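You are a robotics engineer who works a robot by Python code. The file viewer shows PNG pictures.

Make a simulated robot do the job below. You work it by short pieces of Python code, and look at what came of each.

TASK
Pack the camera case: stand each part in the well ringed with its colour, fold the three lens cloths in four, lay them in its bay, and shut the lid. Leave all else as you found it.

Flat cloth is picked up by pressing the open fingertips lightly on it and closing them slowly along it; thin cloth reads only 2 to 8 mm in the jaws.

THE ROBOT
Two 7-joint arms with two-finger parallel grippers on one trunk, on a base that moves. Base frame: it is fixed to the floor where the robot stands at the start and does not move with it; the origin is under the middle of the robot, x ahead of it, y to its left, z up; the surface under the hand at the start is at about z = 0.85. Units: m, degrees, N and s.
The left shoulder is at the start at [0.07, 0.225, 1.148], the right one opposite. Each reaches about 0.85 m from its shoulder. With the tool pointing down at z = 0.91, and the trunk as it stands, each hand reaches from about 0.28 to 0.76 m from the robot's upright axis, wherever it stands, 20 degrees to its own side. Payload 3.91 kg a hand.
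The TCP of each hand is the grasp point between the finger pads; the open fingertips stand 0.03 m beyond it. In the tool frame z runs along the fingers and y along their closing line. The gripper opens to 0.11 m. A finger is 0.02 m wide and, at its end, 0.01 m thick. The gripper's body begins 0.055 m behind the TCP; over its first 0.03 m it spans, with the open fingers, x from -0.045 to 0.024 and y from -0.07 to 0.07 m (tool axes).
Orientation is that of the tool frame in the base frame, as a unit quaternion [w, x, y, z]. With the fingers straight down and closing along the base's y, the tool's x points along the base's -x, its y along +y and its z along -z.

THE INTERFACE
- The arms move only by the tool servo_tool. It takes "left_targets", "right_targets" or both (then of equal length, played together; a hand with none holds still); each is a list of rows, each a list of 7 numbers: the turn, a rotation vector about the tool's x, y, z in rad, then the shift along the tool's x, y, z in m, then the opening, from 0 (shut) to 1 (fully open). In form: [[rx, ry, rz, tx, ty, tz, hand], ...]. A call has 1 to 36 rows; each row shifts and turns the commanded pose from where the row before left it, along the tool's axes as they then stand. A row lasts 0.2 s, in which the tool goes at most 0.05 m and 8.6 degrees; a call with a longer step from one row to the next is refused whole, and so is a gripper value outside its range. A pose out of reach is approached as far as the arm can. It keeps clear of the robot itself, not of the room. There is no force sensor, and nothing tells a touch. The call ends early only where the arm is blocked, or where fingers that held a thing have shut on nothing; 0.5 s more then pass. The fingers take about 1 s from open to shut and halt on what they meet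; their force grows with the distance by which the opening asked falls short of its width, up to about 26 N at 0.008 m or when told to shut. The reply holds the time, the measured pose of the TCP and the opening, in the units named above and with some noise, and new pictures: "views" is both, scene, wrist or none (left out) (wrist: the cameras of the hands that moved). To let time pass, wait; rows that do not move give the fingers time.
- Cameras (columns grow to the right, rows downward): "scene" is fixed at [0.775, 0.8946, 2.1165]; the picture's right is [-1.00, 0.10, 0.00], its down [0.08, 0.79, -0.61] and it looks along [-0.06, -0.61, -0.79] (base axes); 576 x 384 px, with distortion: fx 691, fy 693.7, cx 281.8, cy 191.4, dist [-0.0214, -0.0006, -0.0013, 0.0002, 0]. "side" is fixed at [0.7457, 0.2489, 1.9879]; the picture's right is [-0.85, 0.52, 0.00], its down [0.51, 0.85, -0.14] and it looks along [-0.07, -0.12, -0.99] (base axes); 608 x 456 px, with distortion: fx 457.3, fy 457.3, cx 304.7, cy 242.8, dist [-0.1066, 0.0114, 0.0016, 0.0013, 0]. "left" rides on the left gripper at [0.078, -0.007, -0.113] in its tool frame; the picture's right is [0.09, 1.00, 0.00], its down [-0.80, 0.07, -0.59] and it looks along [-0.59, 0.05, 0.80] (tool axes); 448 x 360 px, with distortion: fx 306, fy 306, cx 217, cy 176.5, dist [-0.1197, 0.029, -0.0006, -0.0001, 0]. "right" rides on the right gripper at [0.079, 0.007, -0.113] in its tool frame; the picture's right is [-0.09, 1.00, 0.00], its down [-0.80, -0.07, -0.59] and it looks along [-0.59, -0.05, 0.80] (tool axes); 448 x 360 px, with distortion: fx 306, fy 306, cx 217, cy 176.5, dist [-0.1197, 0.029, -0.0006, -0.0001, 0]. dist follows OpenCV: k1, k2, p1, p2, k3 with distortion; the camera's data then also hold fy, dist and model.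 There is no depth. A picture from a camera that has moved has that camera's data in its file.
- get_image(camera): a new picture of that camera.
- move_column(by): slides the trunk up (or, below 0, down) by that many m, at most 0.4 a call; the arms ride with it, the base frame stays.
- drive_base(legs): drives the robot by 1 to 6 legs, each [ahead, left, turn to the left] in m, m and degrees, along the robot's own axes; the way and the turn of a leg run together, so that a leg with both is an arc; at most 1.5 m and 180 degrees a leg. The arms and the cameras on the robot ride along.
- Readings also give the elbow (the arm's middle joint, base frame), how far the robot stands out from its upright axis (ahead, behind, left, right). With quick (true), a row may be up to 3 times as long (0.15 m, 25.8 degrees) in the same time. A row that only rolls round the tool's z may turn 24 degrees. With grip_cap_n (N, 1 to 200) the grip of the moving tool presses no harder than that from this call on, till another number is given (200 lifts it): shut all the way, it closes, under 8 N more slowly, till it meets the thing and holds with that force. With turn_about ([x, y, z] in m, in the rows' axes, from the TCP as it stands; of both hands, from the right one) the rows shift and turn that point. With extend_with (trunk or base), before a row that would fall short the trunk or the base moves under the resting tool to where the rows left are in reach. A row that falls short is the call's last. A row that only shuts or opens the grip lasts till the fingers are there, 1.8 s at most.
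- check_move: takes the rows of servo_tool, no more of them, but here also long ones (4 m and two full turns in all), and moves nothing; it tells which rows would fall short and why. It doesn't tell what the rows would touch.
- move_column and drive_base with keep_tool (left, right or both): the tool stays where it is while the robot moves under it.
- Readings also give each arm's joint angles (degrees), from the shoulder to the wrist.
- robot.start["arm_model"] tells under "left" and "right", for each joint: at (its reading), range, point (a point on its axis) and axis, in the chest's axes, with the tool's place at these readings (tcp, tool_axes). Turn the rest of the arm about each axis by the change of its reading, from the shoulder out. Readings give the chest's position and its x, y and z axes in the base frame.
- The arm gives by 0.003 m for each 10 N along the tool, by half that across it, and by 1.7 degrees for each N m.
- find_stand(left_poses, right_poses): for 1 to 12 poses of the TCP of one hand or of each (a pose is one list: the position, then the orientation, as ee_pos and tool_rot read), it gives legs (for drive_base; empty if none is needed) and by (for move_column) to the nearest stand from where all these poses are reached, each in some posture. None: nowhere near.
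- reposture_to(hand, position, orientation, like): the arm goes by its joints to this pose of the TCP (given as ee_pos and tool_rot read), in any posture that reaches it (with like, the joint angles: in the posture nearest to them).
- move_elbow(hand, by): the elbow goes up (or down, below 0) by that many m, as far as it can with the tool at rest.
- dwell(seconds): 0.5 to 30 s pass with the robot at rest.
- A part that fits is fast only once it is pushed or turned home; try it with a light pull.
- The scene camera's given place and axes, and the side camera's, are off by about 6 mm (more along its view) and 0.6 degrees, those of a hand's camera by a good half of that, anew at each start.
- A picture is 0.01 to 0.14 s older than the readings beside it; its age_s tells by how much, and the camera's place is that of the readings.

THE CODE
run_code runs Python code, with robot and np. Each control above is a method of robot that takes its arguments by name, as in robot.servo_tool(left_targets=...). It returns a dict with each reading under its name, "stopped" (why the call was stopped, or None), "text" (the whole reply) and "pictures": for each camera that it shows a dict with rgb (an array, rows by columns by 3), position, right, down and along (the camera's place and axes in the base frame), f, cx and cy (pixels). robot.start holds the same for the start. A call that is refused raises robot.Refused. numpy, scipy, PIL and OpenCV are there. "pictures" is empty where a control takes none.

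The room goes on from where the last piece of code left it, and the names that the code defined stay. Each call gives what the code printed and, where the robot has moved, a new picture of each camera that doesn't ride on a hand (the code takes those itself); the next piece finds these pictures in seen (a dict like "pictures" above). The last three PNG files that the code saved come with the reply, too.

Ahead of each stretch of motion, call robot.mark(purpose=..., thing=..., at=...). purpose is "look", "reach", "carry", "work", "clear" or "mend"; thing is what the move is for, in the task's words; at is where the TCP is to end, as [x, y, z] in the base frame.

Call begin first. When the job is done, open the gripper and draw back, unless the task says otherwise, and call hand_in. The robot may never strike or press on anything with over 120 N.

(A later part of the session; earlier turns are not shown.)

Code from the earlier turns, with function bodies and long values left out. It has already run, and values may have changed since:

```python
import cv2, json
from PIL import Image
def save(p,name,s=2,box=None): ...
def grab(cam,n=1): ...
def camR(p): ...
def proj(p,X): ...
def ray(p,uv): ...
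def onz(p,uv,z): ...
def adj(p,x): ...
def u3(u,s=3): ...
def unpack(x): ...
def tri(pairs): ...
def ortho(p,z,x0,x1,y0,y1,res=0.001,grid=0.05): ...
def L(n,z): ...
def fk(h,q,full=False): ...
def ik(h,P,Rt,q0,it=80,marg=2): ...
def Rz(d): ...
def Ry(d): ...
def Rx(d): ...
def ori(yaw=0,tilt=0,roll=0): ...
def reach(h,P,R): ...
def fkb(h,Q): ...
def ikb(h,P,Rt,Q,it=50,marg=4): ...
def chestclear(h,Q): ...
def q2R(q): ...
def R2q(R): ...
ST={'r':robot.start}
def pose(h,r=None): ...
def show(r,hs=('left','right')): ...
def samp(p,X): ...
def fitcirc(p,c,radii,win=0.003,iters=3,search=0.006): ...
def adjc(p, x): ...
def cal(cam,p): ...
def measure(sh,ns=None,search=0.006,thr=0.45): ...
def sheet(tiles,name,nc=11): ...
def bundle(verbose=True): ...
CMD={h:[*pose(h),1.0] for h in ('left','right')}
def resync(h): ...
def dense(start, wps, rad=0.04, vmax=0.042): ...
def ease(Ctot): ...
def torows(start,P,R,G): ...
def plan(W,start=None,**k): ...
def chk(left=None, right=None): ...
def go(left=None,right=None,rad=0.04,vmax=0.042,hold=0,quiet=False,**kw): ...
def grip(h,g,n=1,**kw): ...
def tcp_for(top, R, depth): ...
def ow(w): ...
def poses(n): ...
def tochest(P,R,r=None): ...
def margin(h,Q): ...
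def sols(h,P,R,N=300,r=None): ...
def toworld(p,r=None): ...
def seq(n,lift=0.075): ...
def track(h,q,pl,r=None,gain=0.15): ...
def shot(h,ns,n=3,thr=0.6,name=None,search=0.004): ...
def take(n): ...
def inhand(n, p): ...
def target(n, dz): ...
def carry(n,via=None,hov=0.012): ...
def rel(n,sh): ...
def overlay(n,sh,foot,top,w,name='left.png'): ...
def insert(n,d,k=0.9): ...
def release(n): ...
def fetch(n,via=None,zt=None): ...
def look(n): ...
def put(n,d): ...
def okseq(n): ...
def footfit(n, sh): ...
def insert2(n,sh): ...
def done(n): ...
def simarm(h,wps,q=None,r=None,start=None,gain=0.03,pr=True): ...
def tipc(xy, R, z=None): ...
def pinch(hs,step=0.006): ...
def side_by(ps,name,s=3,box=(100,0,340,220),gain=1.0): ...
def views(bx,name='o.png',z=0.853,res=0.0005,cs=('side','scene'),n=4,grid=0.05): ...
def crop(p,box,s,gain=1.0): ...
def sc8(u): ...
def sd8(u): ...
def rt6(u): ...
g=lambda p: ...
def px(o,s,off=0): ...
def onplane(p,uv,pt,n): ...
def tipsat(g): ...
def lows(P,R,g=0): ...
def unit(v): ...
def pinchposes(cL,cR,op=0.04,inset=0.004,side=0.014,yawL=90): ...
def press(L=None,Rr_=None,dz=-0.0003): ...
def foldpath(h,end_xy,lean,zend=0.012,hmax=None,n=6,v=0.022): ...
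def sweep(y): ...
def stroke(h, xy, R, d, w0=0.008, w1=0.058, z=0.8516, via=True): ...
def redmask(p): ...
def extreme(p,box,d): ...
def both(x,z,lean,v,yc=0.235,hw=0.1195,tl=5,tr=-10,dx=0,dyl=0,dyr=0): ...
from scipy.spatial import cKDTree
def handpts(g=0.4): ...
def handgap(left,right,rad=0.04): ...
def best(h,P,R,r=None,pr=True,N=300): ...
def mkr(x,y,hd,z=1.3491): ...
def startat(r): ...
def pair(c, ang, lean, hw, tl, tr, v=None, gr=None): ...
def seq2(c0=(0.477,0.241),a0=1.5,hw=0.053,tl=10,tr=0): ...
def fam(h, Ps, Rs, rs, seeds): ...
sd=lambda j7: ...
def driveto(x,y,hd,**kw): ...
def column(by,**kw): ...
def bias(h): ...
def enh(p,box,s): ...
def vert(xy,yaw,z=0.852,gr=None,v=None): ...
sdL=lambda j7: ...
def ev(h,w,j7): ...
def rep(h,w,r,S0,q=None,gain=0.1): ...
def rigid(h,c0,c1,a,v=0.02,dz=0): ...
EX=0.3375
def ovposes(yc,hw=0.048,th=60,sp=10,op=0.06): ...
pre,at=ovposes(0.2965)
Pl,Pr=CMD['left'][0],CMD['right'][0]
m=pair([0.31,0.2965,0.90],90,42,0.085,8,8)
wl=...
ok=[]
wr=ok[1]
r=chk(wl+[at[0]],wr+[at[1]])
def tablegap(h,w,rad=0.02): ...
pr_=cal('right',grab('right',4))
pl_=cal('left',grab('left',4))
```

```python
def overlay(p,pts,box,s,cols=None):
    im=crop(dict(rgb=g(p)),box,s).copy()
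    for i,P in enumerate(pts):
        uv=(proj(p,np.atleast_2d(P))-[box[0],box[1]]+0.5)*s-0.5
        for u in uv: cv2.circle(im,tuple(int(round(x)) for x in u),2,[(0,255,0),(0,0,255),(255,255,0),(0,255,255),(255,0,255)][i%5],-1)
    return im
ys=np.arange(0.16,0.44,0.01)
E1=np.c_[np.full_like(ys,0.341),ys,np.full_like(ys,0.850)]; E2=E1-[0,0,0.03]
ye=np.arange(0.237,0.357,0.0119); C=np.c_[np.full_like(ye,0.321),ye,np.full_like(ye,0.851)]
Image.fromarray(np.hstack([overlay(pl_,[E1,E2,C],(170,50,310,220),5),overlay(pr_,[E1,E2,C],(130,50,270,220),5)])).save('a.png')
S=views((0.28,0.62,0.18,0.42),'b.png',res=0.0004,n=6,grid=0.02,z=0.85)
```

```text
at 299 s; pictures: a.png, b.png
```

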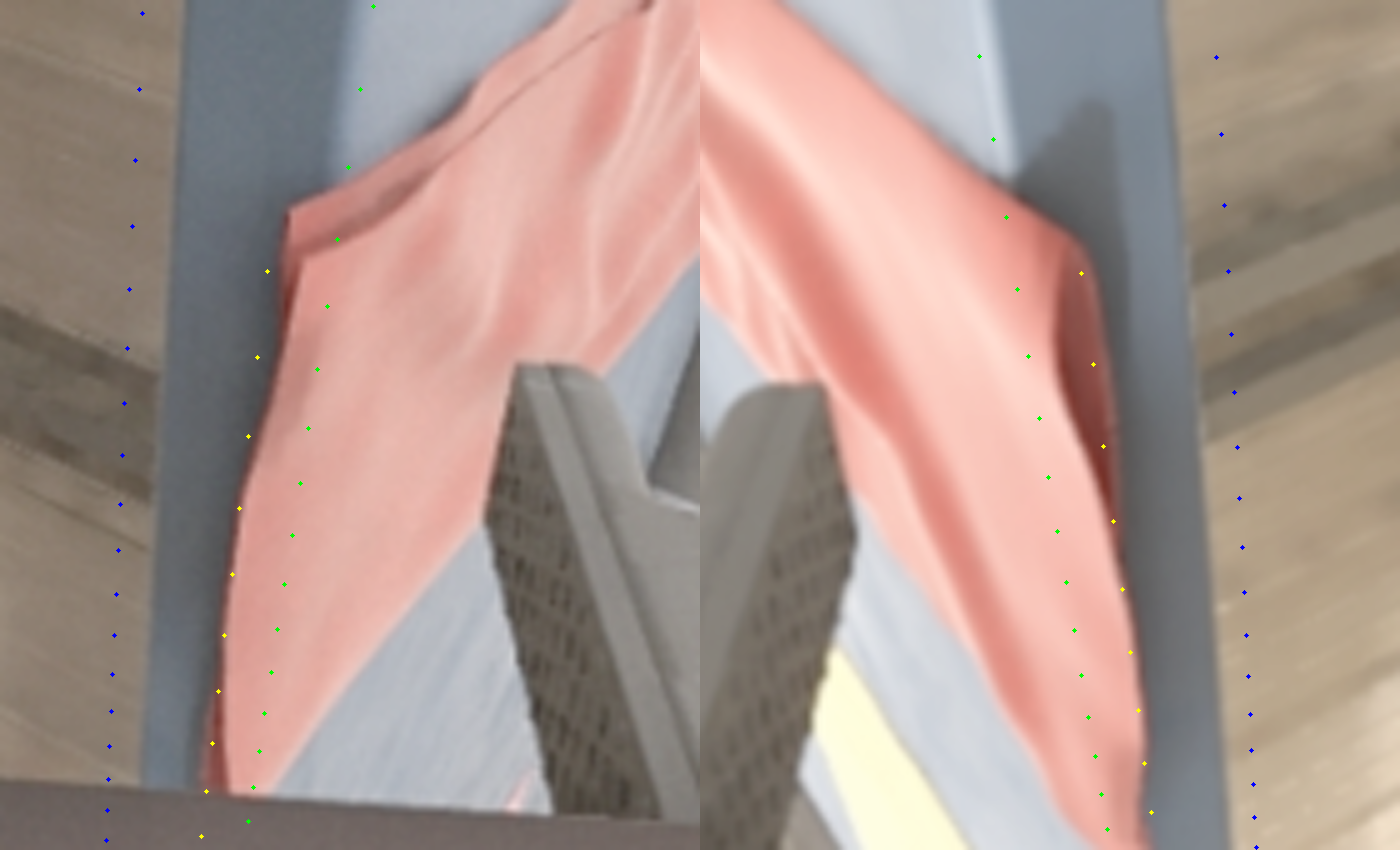

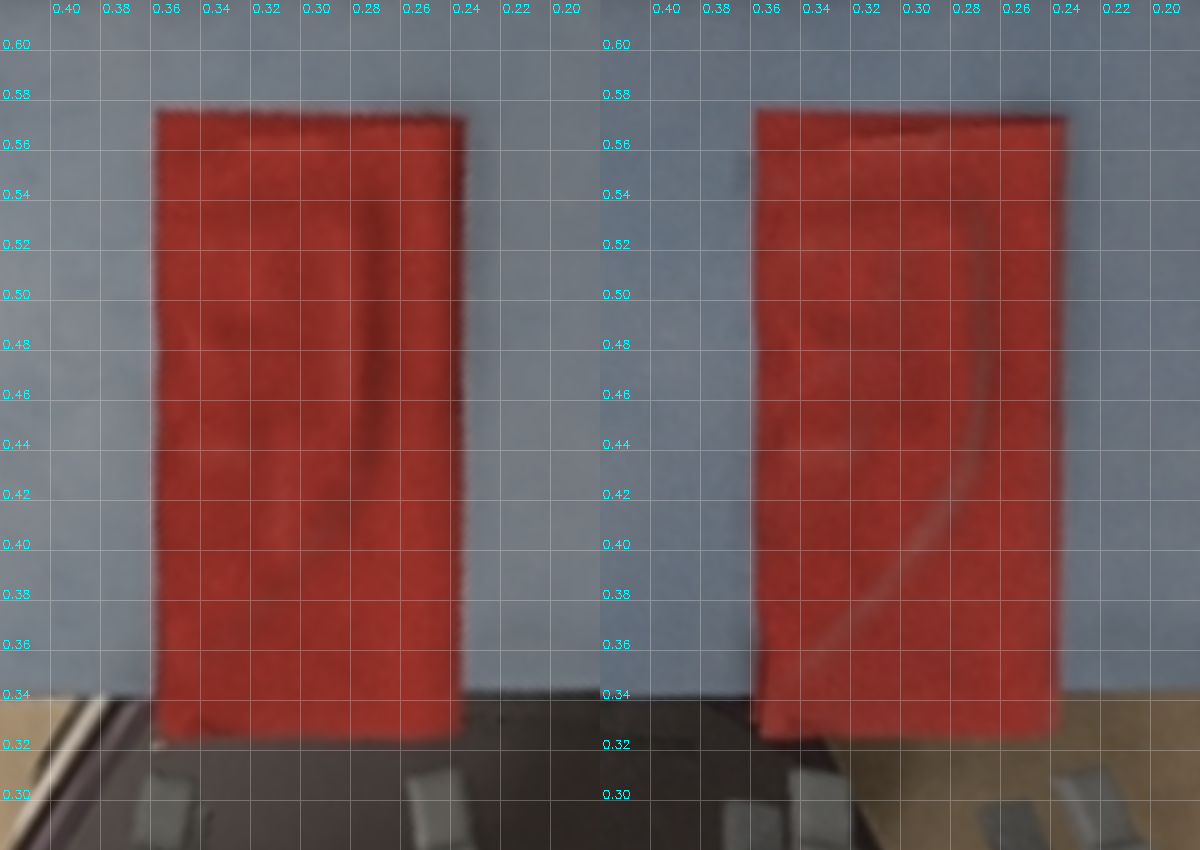

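```python
at=pair([0.338,0.2955,0.856],90,60,0.0485,10,10,0.012,ow(0.05))
r=chk([at[0]],[at[1]]); assert 'every' in r['text']
go(left=[at[0]],right=[at[1]])
p0=[grab(h,1) for h in ('left','right')]
pinch(['left','right'],step=0.012)
p1=[grab(h,2) for h in ('left','right')]
Image.fromarray(np.vstack([np.hstack([crop(dict(rgb=g(p)),(110,40,330,220),3) for p in pp]) for pp in (p0,p1)])).save('a.png')
```

```text
check: every row is in reach
 left n=4 t=300.6 at [0.3111 0.3495 0.8696] err mm [-1.3  0.3 -1.2] deg [0.2 0.3 0. ] w 0.0501 q [-20.8, 29.2, -49.6, 101.9, 40.0, -13.5, -66.0]
 right n=4 t=300.6 at [0.3122 0.2417 0.8699] err mm [-0.2 -0.1 -0.9] deg [-0.   0.1 -0.1] w 0.0513 q [31.6, 20.9, -117.9, 88.4, 68.5, -46.1, -39.3]
 pinch left w 0.0023 err [-1.   0.5 -1.1] t 307.2 None
 pinch right w 0.0021 err [ 0.3 -0.4 -0.9] t 307.2 None
at 307 s; pictures: scene, side, a.png
```

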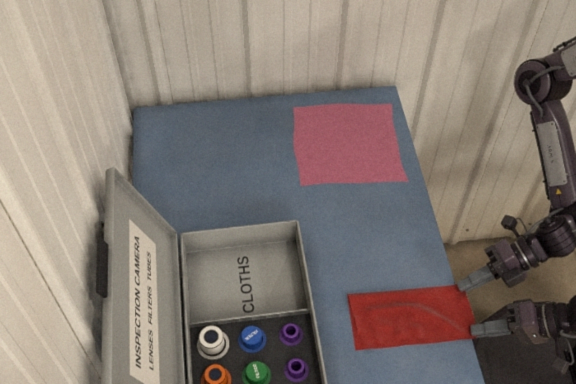

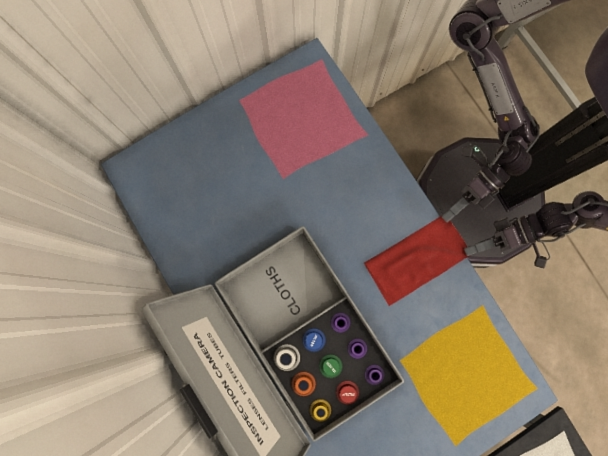

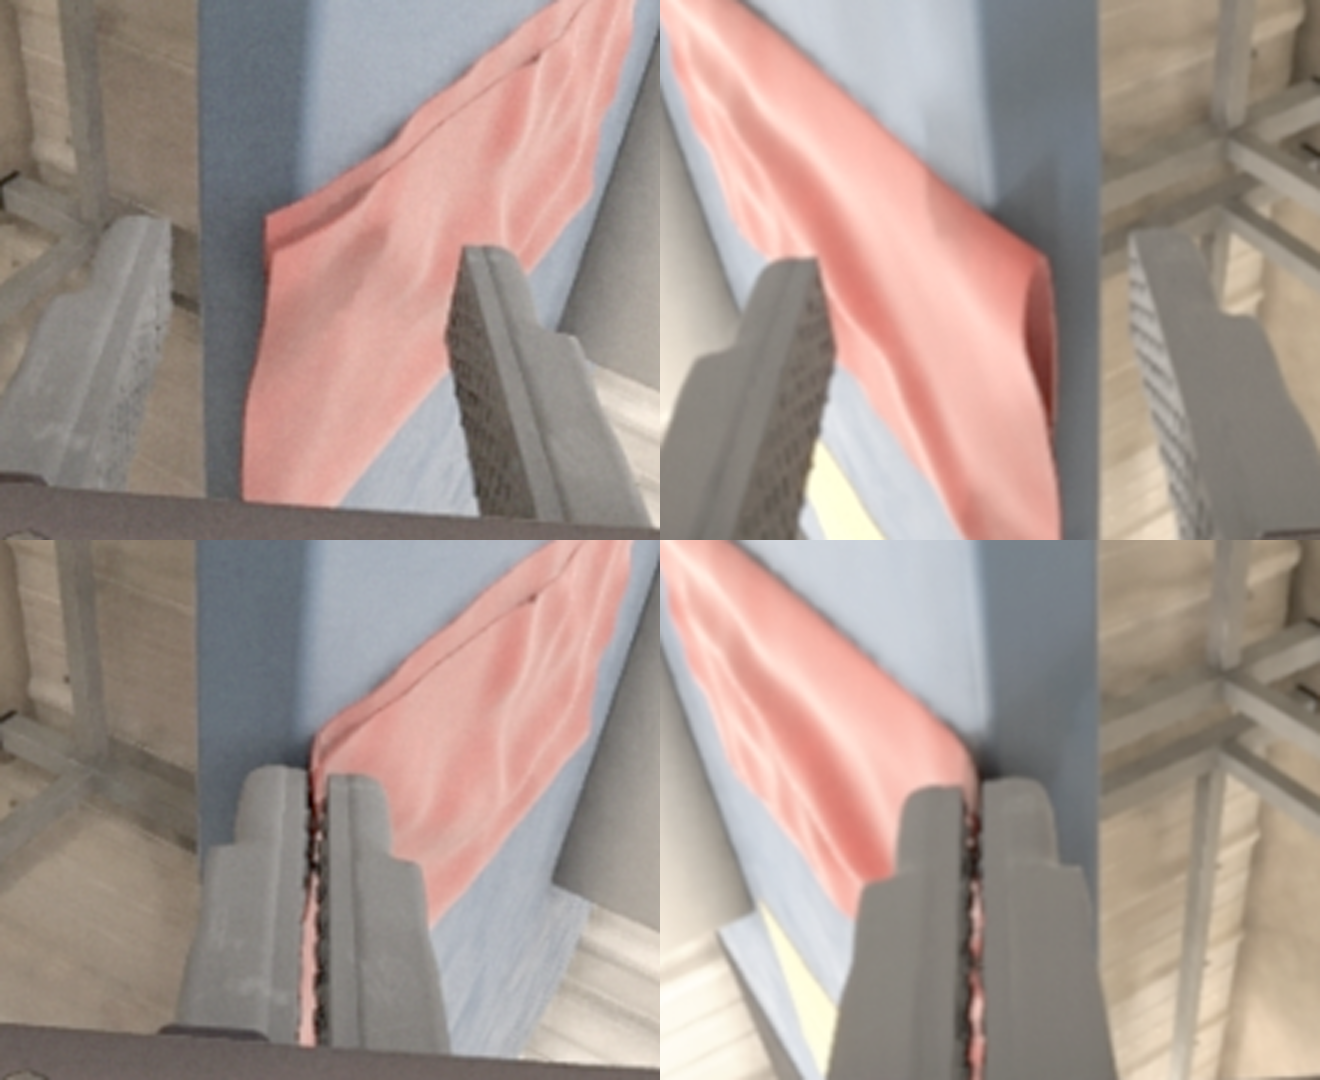

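```python
HW=0.0485
def pp(x,y,z,lean,v=None,gr=None,ang=90): return pair([x,y,z],ang,lean,HW,10,10,v,gr)
def unz(S): return [s[0] for s in S],[s[1] for s in S]
yc=0.2955
lift=[pp(0.342,yc,0.872,60,0.01),pp(0.375,yc,0.94,48,0.025),pp(0.44,yc,1.05,32,0.03),pp(0.48,yc-0.01,1.13,22,0.03),pp(0.49,yc-0.02,1.19,20,0.03)]
wl,wr=unz(lift); r=chk(wl,wr); qs={}
for h,w in (('left',wl),('right',wr)): o,W=rep(h,w,ST['r'],CMD); qs[h]=o[-1,:7]
YB=0.192; X0=0.735; ZF=0.856
def drape(zf=ZF,x0=X0,yb=YB,L=0.23):
    A=[pp(x0-0.012,yb,zf+L+0.04,16,0.025),pp(x0-0.006,yb,zf+L+0.006,16,0.012),pp(x0+0.02,yb,zf+L-0.014,16,0.012),pp(x0+0.122,yb,zf+L+0.008-0.122,16,0.016)]
    B=[pp(x0+0.07,yb,zf+0.068,14,0.014),pp(x0+0.02,yb,zf+0.016,12,0.010)]
    return A,B
def riding(r,ends):
    out={}
    for h in ends:
        Pc,Rc=tochest(ends[h][0],ends[h][1],ST['r']); A=np.array(r['chest axes']).T; out[h]=[np.array(r['chest position'])+A@Pc,A@Rc,0.0]
    return out
A,B=drape(); dl,dr=unz(A+B)
for st in [(0.17,0.24,-3,1.374),(0.17,0.27,-5,1.374),(0.19,0.26,-3,1.374),(0.17,0.26,-3,1.43)]:
    r=mkr(*st); S0=riding(r,{'left':wl[-1],'right':wr[-1]}); print(st,S0['right'][0])
    rep('left',dl,r,S0,q=qs['left']); rep('right',dr,r,S0,q=qs['right'])
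```

```text
check: right hand would fall short: row 5 (row 5: the arm would meet the robot's body; short by 0.005 m and 0.0 degrees; another posture of the arm reaches the last pose; with extend_with the robot looks for a place from which the rows are in reach)
   left err 0.0223 margin [ 47.   5. 101.  18.  49.   1.  90.] elbow y 0.38 0.64 chest 0.041 end [  27.   -6.  -14.  111.    9. -114.  -81.] wrist [0.412 0.363 1.374]
   right err 0.009 margin [ 76.   1.  38.  29.  28.   1. 112.] elbow y -0.13 0.14 chest 0.065 end [  31.  -22.  -11.  101.  -20. -114.  -60.] wrist [0.416 0.189 1.387]
(0.17, 0.24, -3, 1.374) [0.7122 0.2025 1.2192]
   left err 0.0179 margin [ 86.   9. 127.  42.  75.   3.  92.] elbow y 0.38 0.41 chest 0.135 end [ 20. -12. -11.  67.   3. -75. -77.] wrist [0.71  0.279 1.084]
   right err 0.0043 margin [ 86.  10. 136.  42.  80.   2.  87.] elbow y 0.06 0.08 chest 0.137 end [ 20. -11.  -5.  68.  -4. -77. -82.] wrist [0.71  0.105 1.084]
(0.17, 0.27, -5, 1.374) [0.7106 0.2136 1.2192]
   left err 0.0179 margin [ 87.   9. 125.  42.  75.   3.  95.] elbow y 0.4 0.43 chest 0.137 end [ 21. -12. -13.  66.   3. -75. -73.] wrist [0.71  0.279 1.084]
   right err 0.0045 margin [ 87.  10. 138.  42.  79.   2.  84.] elbow y 0.08 0.11 chest 0.142 end [ 21. -11.  -3.  67.  -5. -77. -85.] wrist [0.71  0.105 1.084]
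(0.19, 0.26, -3, 1.374) [0.7322 0.2225 1.2192]
   left err 0.0189 margin [ 84.  10. 126.  39.  82.   2.  99.] elbow y 0.4 0.43 chest 0.121 end [ 18. -11. -16.  71.  -2. -76. -69.] wrist [0.71  0.279 1.084]
   right err 0.0058 margin [ 82.  11. 136.  37.  81.   1.  84.] elbow y 0.08 0.1 chest 0.121 end [ 16. -10.  -4.  74.  -3. -79. -86.] wrist [0.71  0.105 1.084]
(0.17, 0.26, -3, 1.43) [0.7122 0.2225 1.2752]
   left err 0.0166 margin [ 86.  10. 127.  40.  80.   5. 100.] elbow y 0.4 0.43 chest 0.123 end [ 24. -11. -14.  53.  -4. -65. -68.] wrist [0.71  0.279 1.084]
   right err 0.0026 margin [ 84.  10. 134.  41.  78.   5.  85.] elbow y 0.07 0.1 chest 0.124 end [ 22.  -9.  -3.  57.  -6. -68. -83.] wrist [0.71  0.105 1.084]
at 307 s; pictures: scene, side
```

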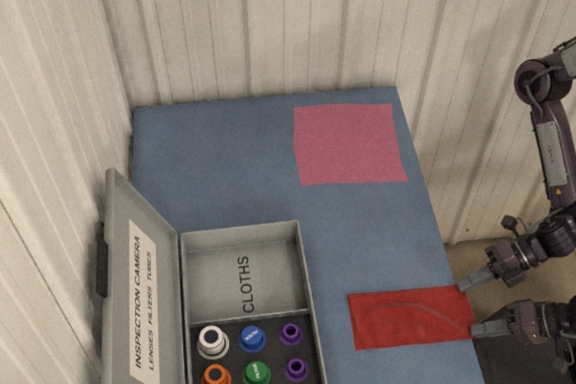

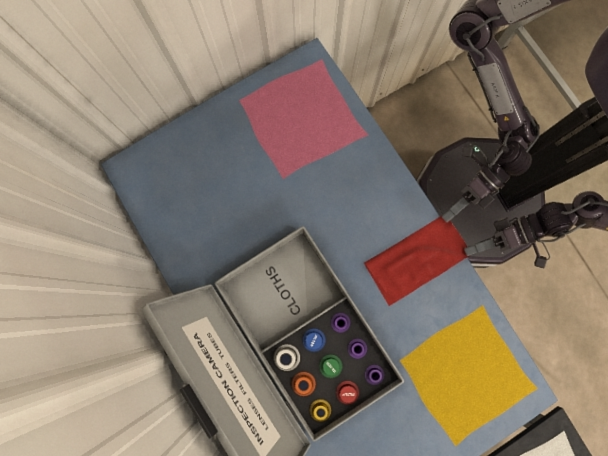

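```python
lift=[pp(0.342,yc,0.872,60,0.01),pp(0.375,yc,0.94,54,0.025),pp(0.44,yc,1.05,46,0.03),pp(0.48,yc-0.01,1.125,42,0.03)]
wl,wr=unz(lift); r=chk(wl,wr); qs={}
for h,w in (('left',wl),('right',wr)): o,W=rep(h,w,ST['r'],CMD); qs[h]=o[-1,:7]
def drape(zf=ZF,x0=X0,yb=YB,L=0.23):
    A=[pp(x0-0.012,yb,zf+L+0.04,36,0.025),pp(x0-0.006,yb,zf+L+0.006,33,0.012),pp(x0+0.02,yb,zf+L-0.014,30,0.012),pp(x0+0.122,yb,zf+L+0.008-0.122,20,0.016)]
    B=[pp(x0+0.07,yb,zf+0.068,15,0.014),pp(x0+0.02,yb,zf+0.016,12,0.010)]
    return A,B
# case model as points
def seg(a,b,z0,z1,s=0.004):
    a=np.array(a);b=np.array(b);n=int(np.linalg.norm(b-a)/s)+2
    return np.array([[*(a+(b-a)*t),z] for t in np.linspace(0,1,n) for z in np.arange(z1,z0,-s)])
cFR,cFL,cBR,cBL=(0.661,0.089),(0.6475,0.5145),(0.907,0.098),(0.891,0.520)
CASE=np.vstack([seg(cFR,cFL,0.855,0.9227),seg((0.668,0.089),(0.6545,0.5145),0.855,0.9227),seg(cFR,cBR,0.855,0.9227),seg((0.661,0.096),(0.907,0.105),0.855,0.9227),seg((0.9,0.098),(0.884,0.52),0.855,0.9227),seg((0.66,0.281),(0.895,0.289),0.855,0.902)])
LID=np.array([[0.905-0.035*(y-0.098)+t*np.sin(np.radians(20)),y,0.93+t*np.cos(np.radians(20))] for y in np.arange(0.09,0.53,0.008) for t in np.arange(0,0.25,0.008)])
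TC=cKDTree(CASE); TL=cKDTree(LID)
def casegap(h,w,start=None,rad=0.02):
    P,R,G=plan({h:w},start=start,rad=rad,vmax=0.02)[h]; a=[];b=[]
    for p,Rm,g_ in zip(P,R,G):
        A=p+handpts(g_)@Rm.T; a.append(TC.query(A)[0].min()); b.append(TL.query(A)[0].min())
    return np.round(a,3),np.round(min(b),3)
A,B=drape(); rel=[pp(X0+0.004,YB,ZF+0.022,12,0.006,ow(0.028))]; dl,dr=unz(A+B+rel)
for st in [(0.17,0.22,-3,1.434),(0.15,0.22,-3,1.434)]:
    r=mkr(*st); S0=riding(r,{'left':wl[-1],'right':wr[-1]}); print(st,S0['right'][0])
    rep('left',dl,r,S0,q=qs['left']); rep('right',dr,r,S0,q=qs['right'])
print(casegap('left',dl,S0)); print(casegap('right',dr,S0))
```

```text
check: every row is in reach
   left err 0.0 margin [ 47.  24. 100.  16.  47.  29. 104.] elbow y 0.48 0.64 chest 0.044 end [  5.   1. -13. 125. -14. -86. -63.] wrist [0.335 0.372 1.286]
   right err 0.0 margin [ 83.  27.  36.  27.  22.  29. 126.] elbow y -0.13 0.01 chest 0.072 end [ 17.   4. -31. 115. -17. -86. -46.] wrist [0.335 0.199 1.286]
(0.17, 0.22, -3, 1.434) [0.6927 0.1925 1.2083]
   left err 0.0 margin [ 76.  17. 124.  32.  67.  32. 110.] elbow y 0.39 0.45 chest 0.078 end [ 19.  -4. -14.  62. -17. -67. -57.] wrist [0.694 0.279 1.09 ]
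   right err 0.0001 margin [ 75.  16. 130.  34.  60.  33. 111.] elbow y -0.02 0.02 chest 0.082 end [ 22.  -3. -15.  59. -24. -65. -56.] wrist [0.694 0.105 1.09 ]
(0.15, 0.22, -3, 1.434) [0.6727 0.1925 1.2083]
   left err 0.0001 margin [ 78.  16. 125.  35.  67.  33. 109.] elbow y 0.39 0.44 chest 0.09 end [ 24.  -5. -13.  56. -17. -65. -57.] wrist [0.694 0.279 1.09 ]
   right err 0.0001 margin [ 78.  16. 130.  35.  61.  34. 110.] elbow y -0.02 0.02 chest 0.096 end [ 27.  -4. -15.  52. -23. -63. -56.] wrist [0.694 0.105 1.09 ]
(array([0.246, 0.23 , 0.215, 0.198, 0.188, 0.178, 0.17 , 0.166, 0.163, 0.158, 0.148, 0.138, 0.127, 0.117, 0.107, 0.095, 0.079, 0.064, 0.055, 0.056,
       0.049, 0.043, 0.038, 0.036, 0.035, 0.033, 0.031, 0.03 , 0.023, 0.016, 0.015, 0.018, 0.019]), np.float64(0.051))
(array([0.246, 0.23 , 0.214, 0.196, 0.184, 0.173, 0.163, 0.155, 0.148, 0.138, 0.128, 0.117, 0.107, 0.097, 0.086, 0.076, 0.066, 0.055, 0.045, 0.039,
       0.035, 0.033, 0.031, 0.031, 0.03 , 0.029, 0.028, 0.027, 0.02 , 0.015, 0.016, 0.018, 0.02 ]), np.float64(0.054))
at 307 s; pictures: scene, side
```

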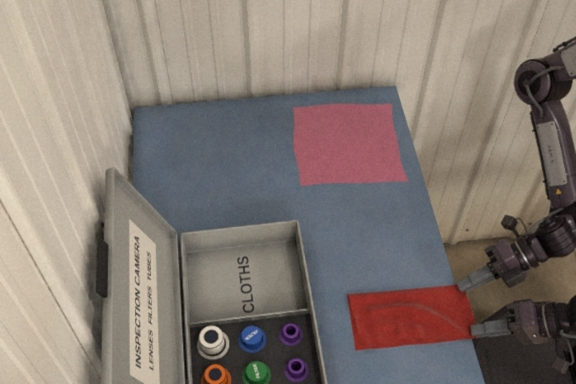

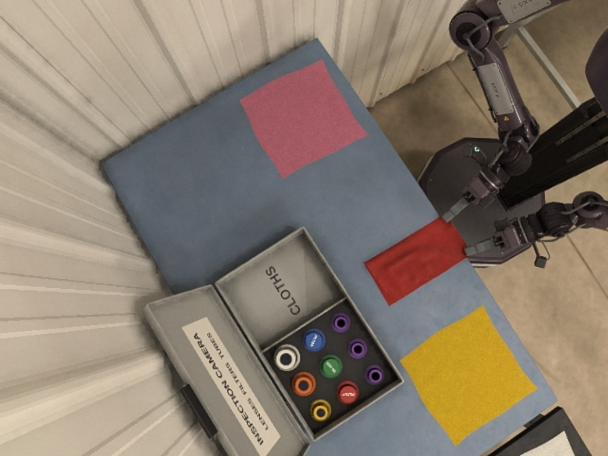

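```python
robot.mark(purpose='carry',thing='red lens cloth',at=[float(v) for v in wr[-1][0]])
go(left=wl,right=wr,rad=0.03)
column(0.06)
pr_=cal('right',grab('right',3)); pl_=cal('left',grab('left',3))
Image.fromarray(np.hstack([cv2.resize(g(p)[:260],None,fx=1.7,fy=1.7,interpolation=cv2.INTER_CUBIC) for p in (pl_,pr_)])).save('a.png')
print(ST['r']['left_grip_width'],ST['r']['right_grip_width'],CMD['left'][2])
save(g(grab('scene',4)),'b.png',4,(300,150,520,330))
```

```text
left n=14 t=310.4 at [0.4605 0.3393 1.146 ] err mm [ 0.3  0.1 -1. ] deg [-0.  -0.   0.1] w 0.0023 q [4.4, 3.2, -15.8, 125.9, -7.1, -86.1, -66.4]
 right n=14 t=310.4 at [0.4609 0.2313 1.1452] err mm [ 0.7 -0.5 -1.8] deg [0.3 0.1 0.3] w 0.0021 q [16.0, 4.1, -30.6, 116.2, -17.3, -85.6, -45.9]
chest [-0.0573, 0.2578, 1.4335] None [-0.929, 0.011]
0.0023 0.0021 0.0
at 312 s; pictures: scene, side, a.png, b.png
```

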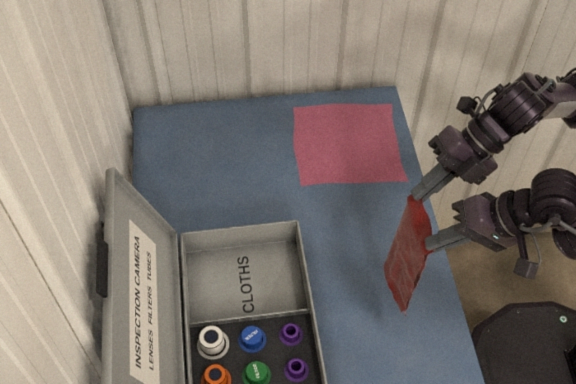

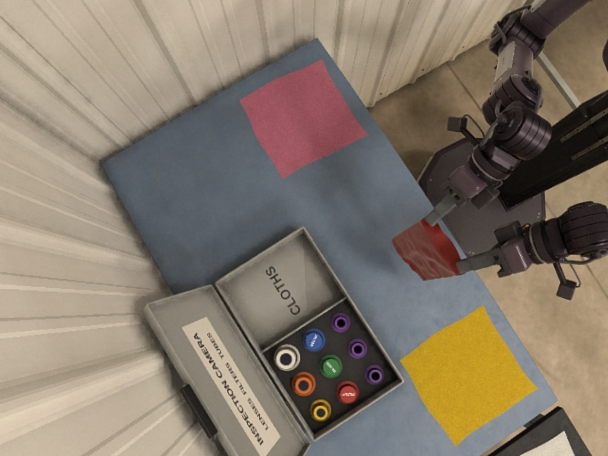

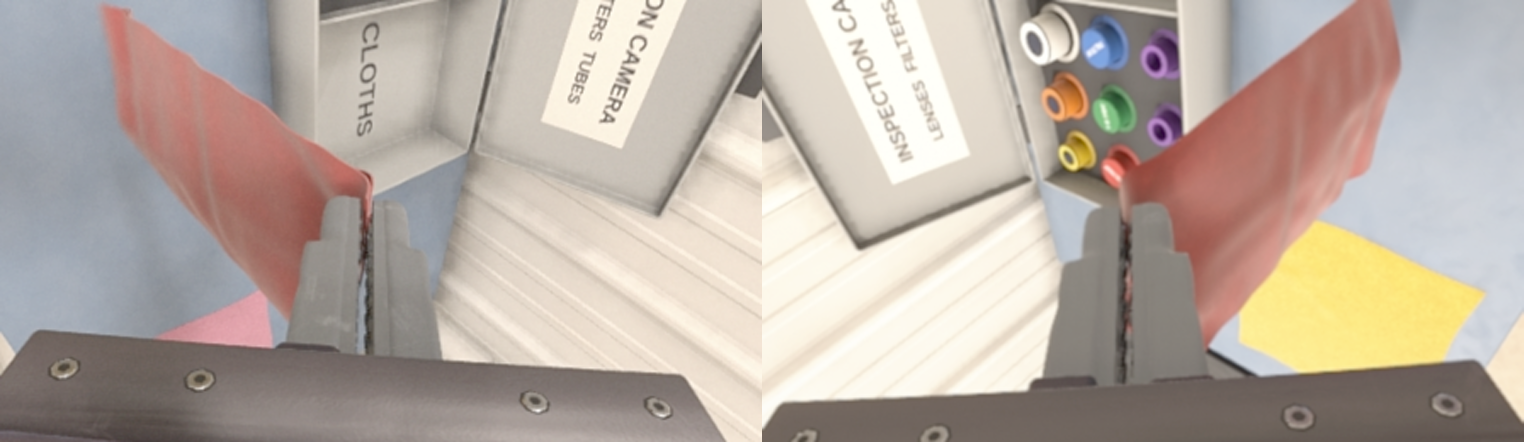

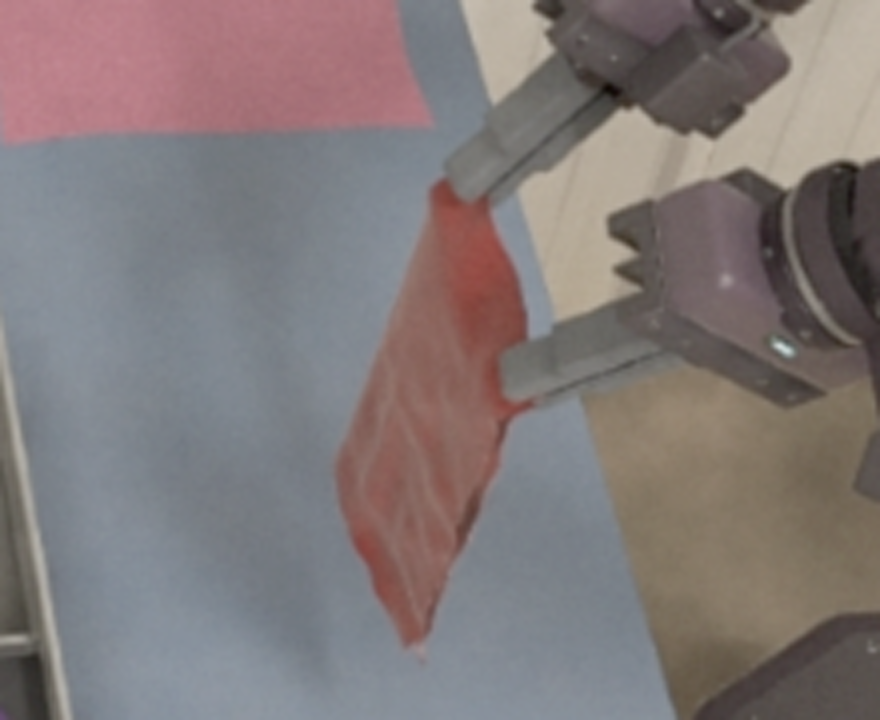

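```python
pc=cal('scene',grab('scene',4)); ps=cal('side',grab('side',4))
print(tri([(pl_,(61,4)),(pr_,(356,101)),(pc,(404.5,312))]))
print(tri([(pl_,(72,76)),(pc,(384,267)),(ps,(392.5,240))]))
print('tips',[CMD[h][0]+CMD[h][1][:,2]*0.03 for h in ('left','right')])
```

```text
(array([0.4829, 0.3385, 0.952 ]), [array([-1.3,  0.1]), array([-4.4, -3.1]), array([2.7, 0.7])])
(array([0.4947, 0.2246, 0.9052]), [array([4.9, 8.5]), array([2.4, 6.1]), array([-0.8, -0. ])])
tips [array([0.4798, 0.3343, 1.1834]), array([0.4802, 0.2368, 1.1831])]
at 312 s; pictures: none, as the robot has not moved
```

```python
robot.mark(purpose='carry',thing='red lens cloth',at=[0.69,0.14,1.205])
driveto(0.165,0.2,-3)
print('tips',[CMD[h][0]+CMD[h][1][:,2]*0.03 for h in ('left','right')],ST['r']['right_elbow'],ST['r']['left_elbow'])
pr_=cal('right',grab('right',3)); pl_=cal('left',grab('left',3))
def line(a,b,n=30): return np.linspace(a,b,n)
RIM=np.vstack([line([*cFR,0.9227],[*cBR,0.9227]),line([*cFR,0.9227],[*cFL,0.9227]),line([*cBR,0.9227],[*cBL,0.9227])])
Image.fromarray(np.hstack([overlay(p,[RIM],(0,0,448,220),2) for p in (pl_,pr_)])).save('a.png')
```

```text
base [0.1699, 0.1983, -2.9] None t 314.8
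tips [array([0.7107, 0.2719, 1.1839]), array([0.7112, 0.1748, 1.1839])] [0.326, -0.05, 1.151] [0.293, 0.428, 1.136]
at 315 s; pictures: scene, side, a.png
```

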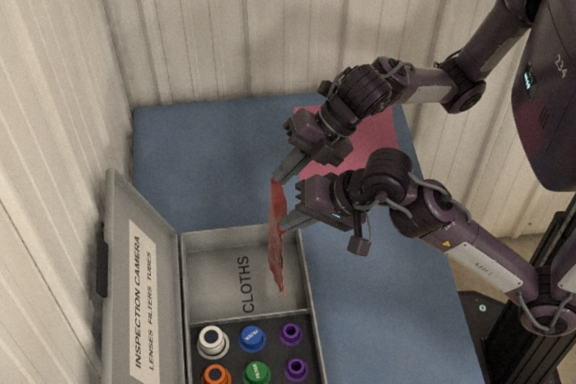

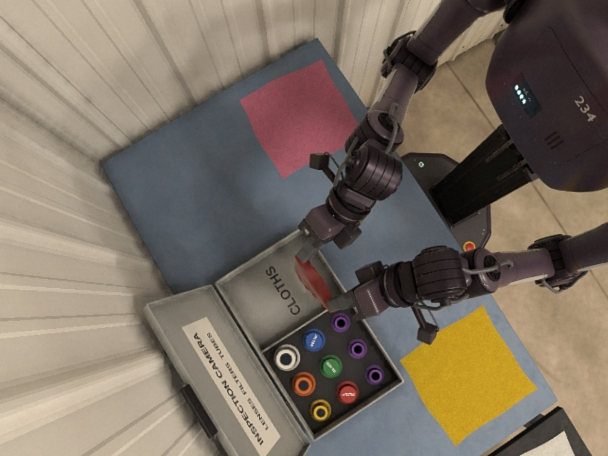

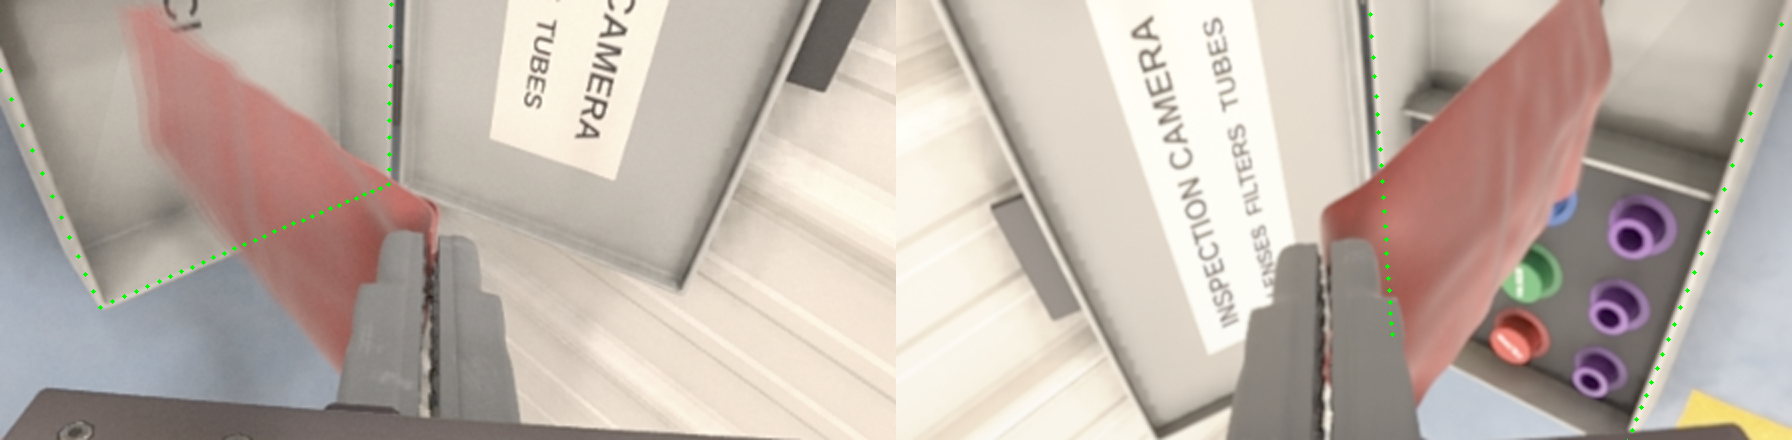

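```python
def pb(x,z,lean,v=None,gr=None,dy=0): return pair([x,0.193+dy+(x-0.79)*0.035,z],92,lean,HW,10,10,v,gr)
def drape(zf=ZF,x0=X0,L=0.23):
    A=[pb(x0-0.016,zf+L+0.035,36,0.02),pb(x0-0.010,zf+L+0.006,33,0.010),pb(x0+0.016,zf+L-0.012,30,0.010),pb(x0+0.120,zf+L+0.006-0.120,20,0.016)]
    B=[pb(x0+0.07,zf+0.066,15,0.014),pb(x0+0.024,zf+0.018,12,0.010)]
    return A,B
A,B=drape(); dl,dr=unz(A+B); r=chk(dl,dr); assert 'every' in r['text']
robot.mark(purpose='work',thing='red lens cloth',at=[float(v) for v in B[-1][1][0]])
al,ar=unz(A); go(left=al,right=ar,rad=0.015)
pr_=cal('right',grab('right',3)); pl_=cal('left',grab('left',3))
Image.fromarray(np.hstack([cv2.resize(g(p)[:260],None,fx=1.7,fy=1.7,interpolation=cv2.INTER_CUBIC) for p in (pl_,pr_)])).save('a.png')
BB=(0.64,0.92,0.07,0.31)
Image.fromarray(np.hstack([ortho(dict(p,rgb=g(p)),0.857,*BB,0.0005,0.02) for p in (pl_,pr_,cal('scene',grab('scene',4)))])).save('o.png')
```

```text
check: every row is in reach
 left n=20 t=320.7 at [0.8427 0.2485 1.0002] err mm [-0.3 -0.1  0.4] deg [ 0.1 -0.1  0.2] w 0.0023 q [32.2, -6.4, -7.8, 58.3, -9.1, -68.6, -67.7]
 right n=20 t=320.7 at [0.847  0.1415 0.9998] err mm [0.2 0.3 0. ] deg [-0.  -0.2 -0.1] w 0.0021 q [40.7, -8.9, -13.1, 44.9, -17.7, -63.2, -63.4]
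at 321 s; pictures: scene, side, a.png, o.png
```

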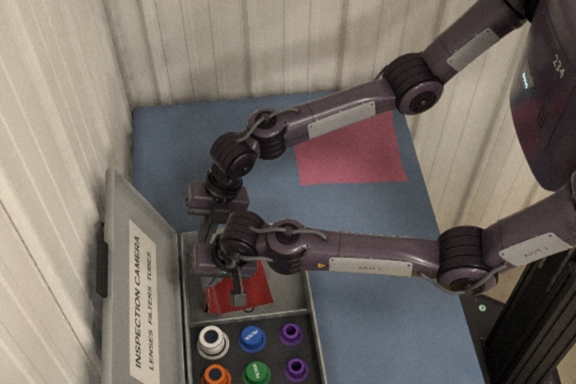

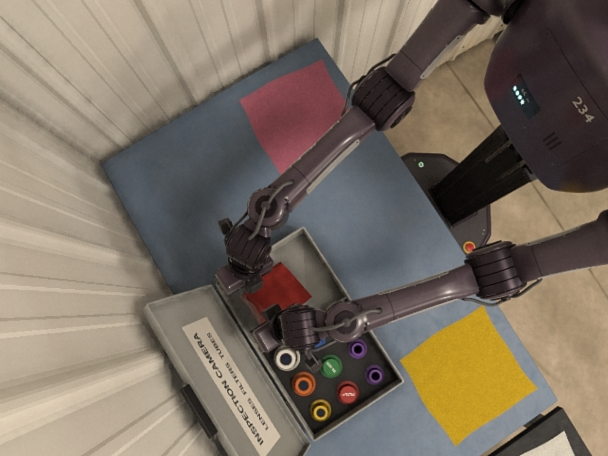

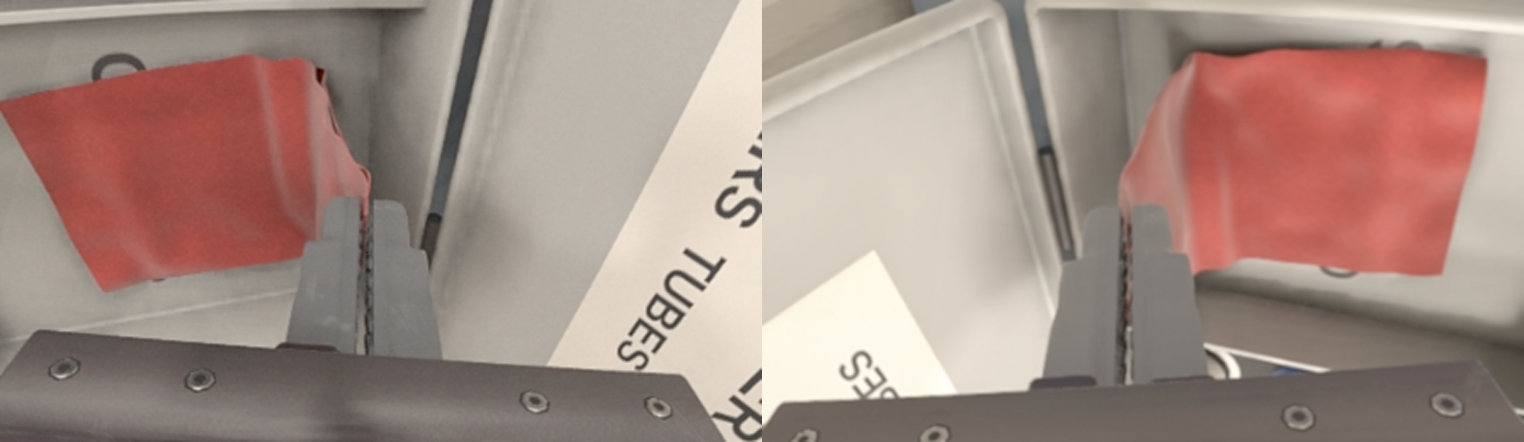

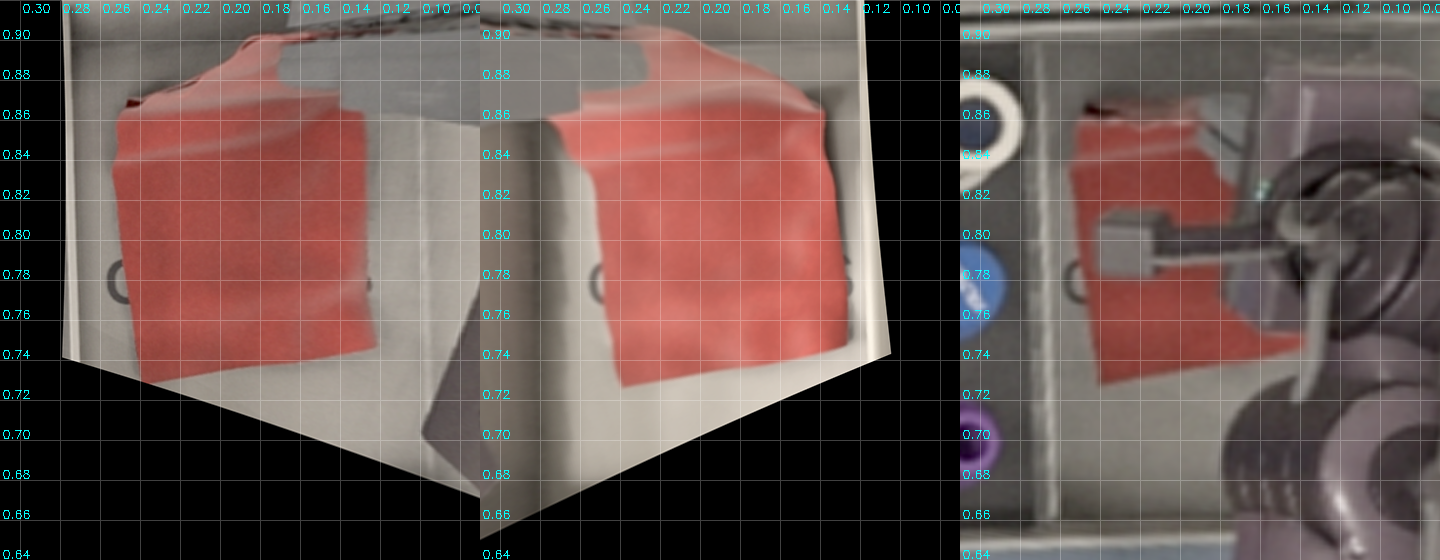

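```python
B=[pair([0.808,0.189,ZF+0.066],95,15,HW,10,10,0.014),pair([0.760,0.1835,ZF+0.018],98,12,HW,10,10,0.010)]
bl_,br_=unz(B); r=chk(bl_,br_); print(casegap('left',bl_),casegap('right',br_)); assert 'every' in r['text']
go(left=bl_,right=br_,rad=0.015)
pr_=cal('right',grab('right',3)); pl_=cal('left',grab('left',3))
Image.fromarray(np.hstack([cv2.resize(g(p)[:260],None,fx=1.7,fy=1.7,interpolation=cv2.INTER_CUBIC) for p in (pl_,pr_)])).save('a.png')
Image.fromarray(np.hstack([ortho(dict(p,rgb=g(p)),0.857,*BB,0.0005,0.02) for p in (pl_,pr_,cal('side',grab('side',4)))])).save('o.png')
```

```text
check: every row is in reach
(array([0.057, 0.057, 0.054, 0.048, 0.044, 0.041, 0.04 , 0.039, 0.039, 0.035, 0.027, 0.018, 0.015]), np.float64(0.05)) (array([0.051, 0.043, 0.036, 0.031, 0.029, 0.026, 0.024, 0.023, 0.021, 0.018, 0.017, 0.015, 0.014]), np.float64(0.049))
 left n=13 t=324.8 at [0.7457 0.2356 0.903 ] err mm [-0.7 -0.2  0.1] deg [ 0.1 -0.1  0. ] w 0.0023 q [18.4, -7.4, -11.6, 62.5, -2.4, -66.7, -64.7]
 right n=13 t=324.8 at [0.7602 0.1294 0.9039] err mm [-1.2 -0.1  1. ] deg [ 0.1 -0.1  0.2] w 0.0021 q [29.7, -6.0, -13.4, 47.5, -24.0, -62.7, -64.7]
at 325 s; pictures: scene, side, a.png, o.png
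```

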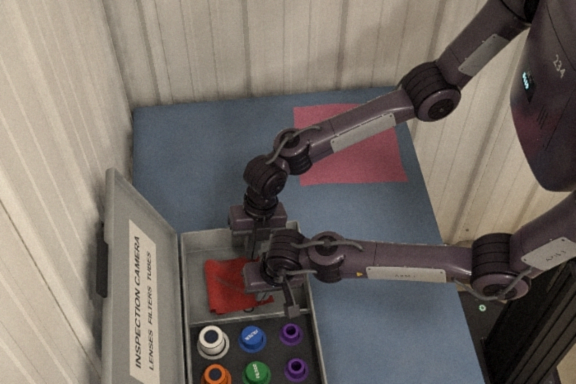

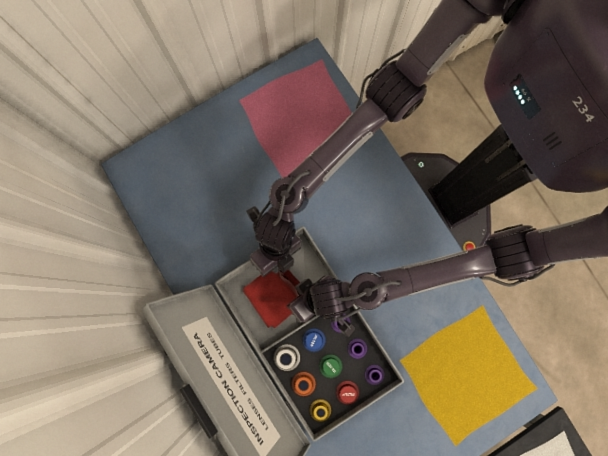

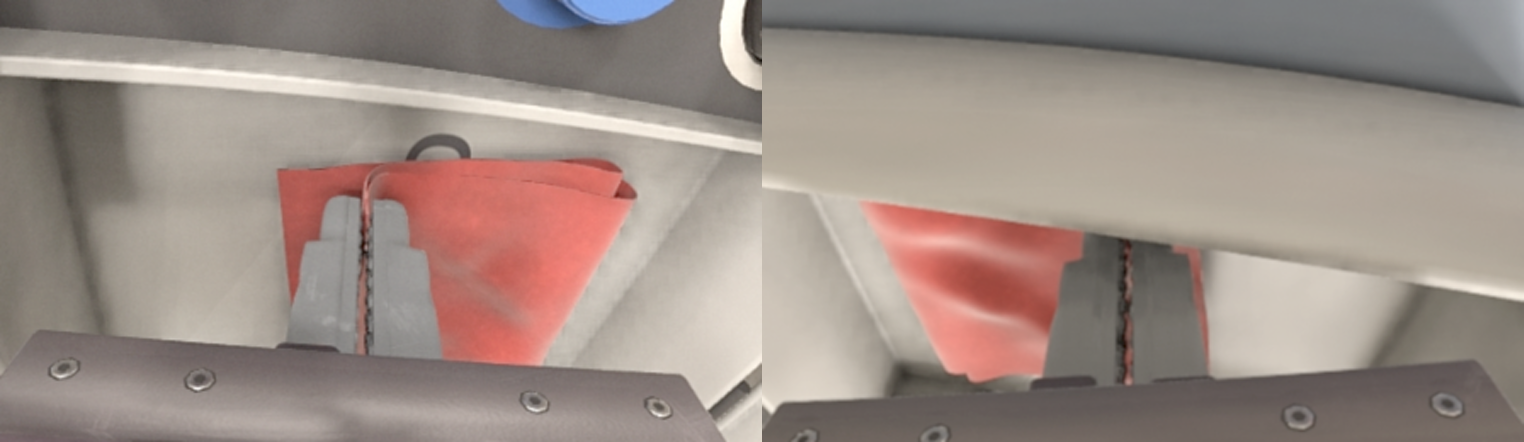

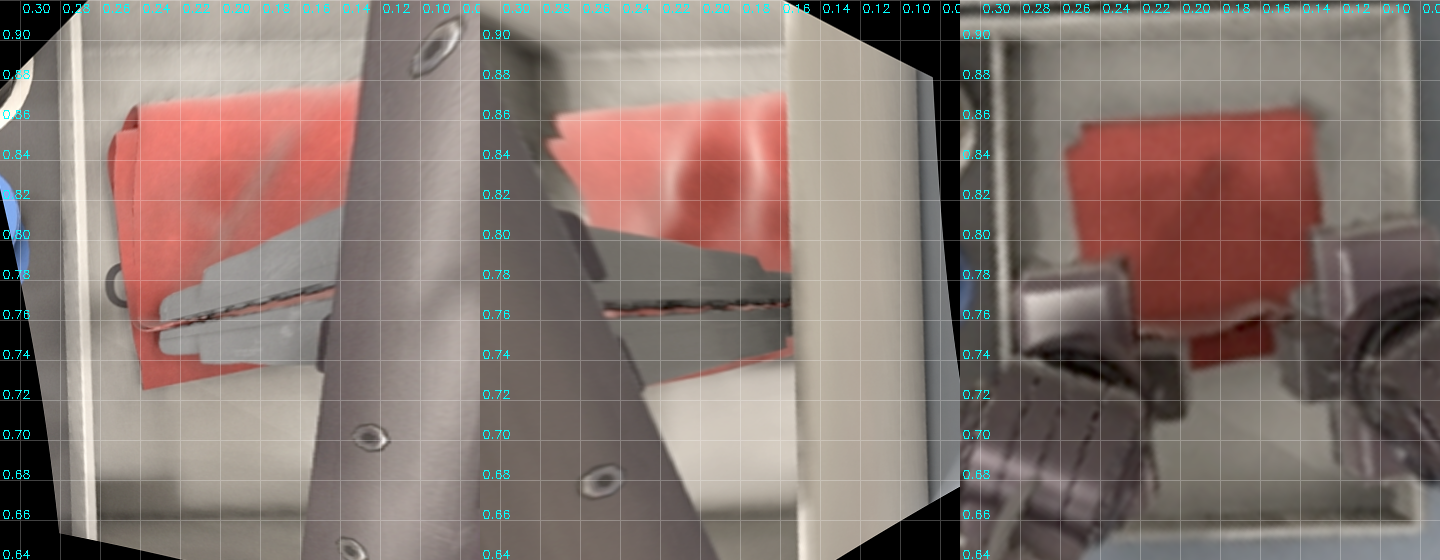

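```python
rel=[pair([0.754,0.1827,ZF+0.019],98,12,HW,10,10,0.003,ow(0.022)),pair([0.738,0.1805,ZF+0.026],98,12,HW,10,10,0.006,ow(0.026)),pair([0.732,0.18,ZF+0.10],96,16,HW+0.004,10,10,0.025),pair([0.68,0.19,ZF+0.16],92,25,HW+0.03,10,10,0.035)]
wl,wr=unz(rel); r=chk(wl,wr); print(casegap('left',wl,rad=0.008),casegap('right',wr,rad=0.008)); assert 'every' in r['text']
robot.mark(purpose='clear',thing='red lens cloth',at=[float(v) for v in wr[-1][0]])
go(left=wl,right=wr,rad=0.008)
pr_=cal('right',grab('right',3)); pl_=cal('left',grab('left',3))
Image.fromarray(np.hstack([cv2.resize(g(p)[:260],None,fx=1.7,fy=1.7,interpolation=cv2.INTER_CUBIC) for p in (pl_,pr_)])).save('a.png')
S=views(BB,'o.png',z=0.859,res=0.0004,grid=0.02,n=6)
```

```text
check: every row is in reach
(array([0.015, 0.016, 0.016, 0.019, 0.023, 0.031, 0.034, 0.039, 0.044, 0.052, 0.07 , 0.081]), np.float64(0.107)) (array([0.014, 0.013, 0.012, 0.012, 0.011, 0.012, 0.016, 0.019, 0.031, 0.05 , 0.07 , 0.081]), np.float64(0.09))
 left n=12 t=328.3 at [0.6634 0.2732 1.0438] err mm [-1.2 -0.   1. ] deg [-0.   0.   0.1] w 0.0253 q [-4.2, 0.8, -14.3, 110.5, -6.8, -79.3, -65.9]
 right n=12 t=328.3 at [0.6694 0.1065 1.0432] err mm [-1.   0.6  0.4] deg [-0.2  0.   0.2] w 0.0265 q [1.7, -2.0, -12.6, 104.0, -28.3, -78.9, -56.1]
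at 328 s; pictures: scene, side, a.png, o.png
```

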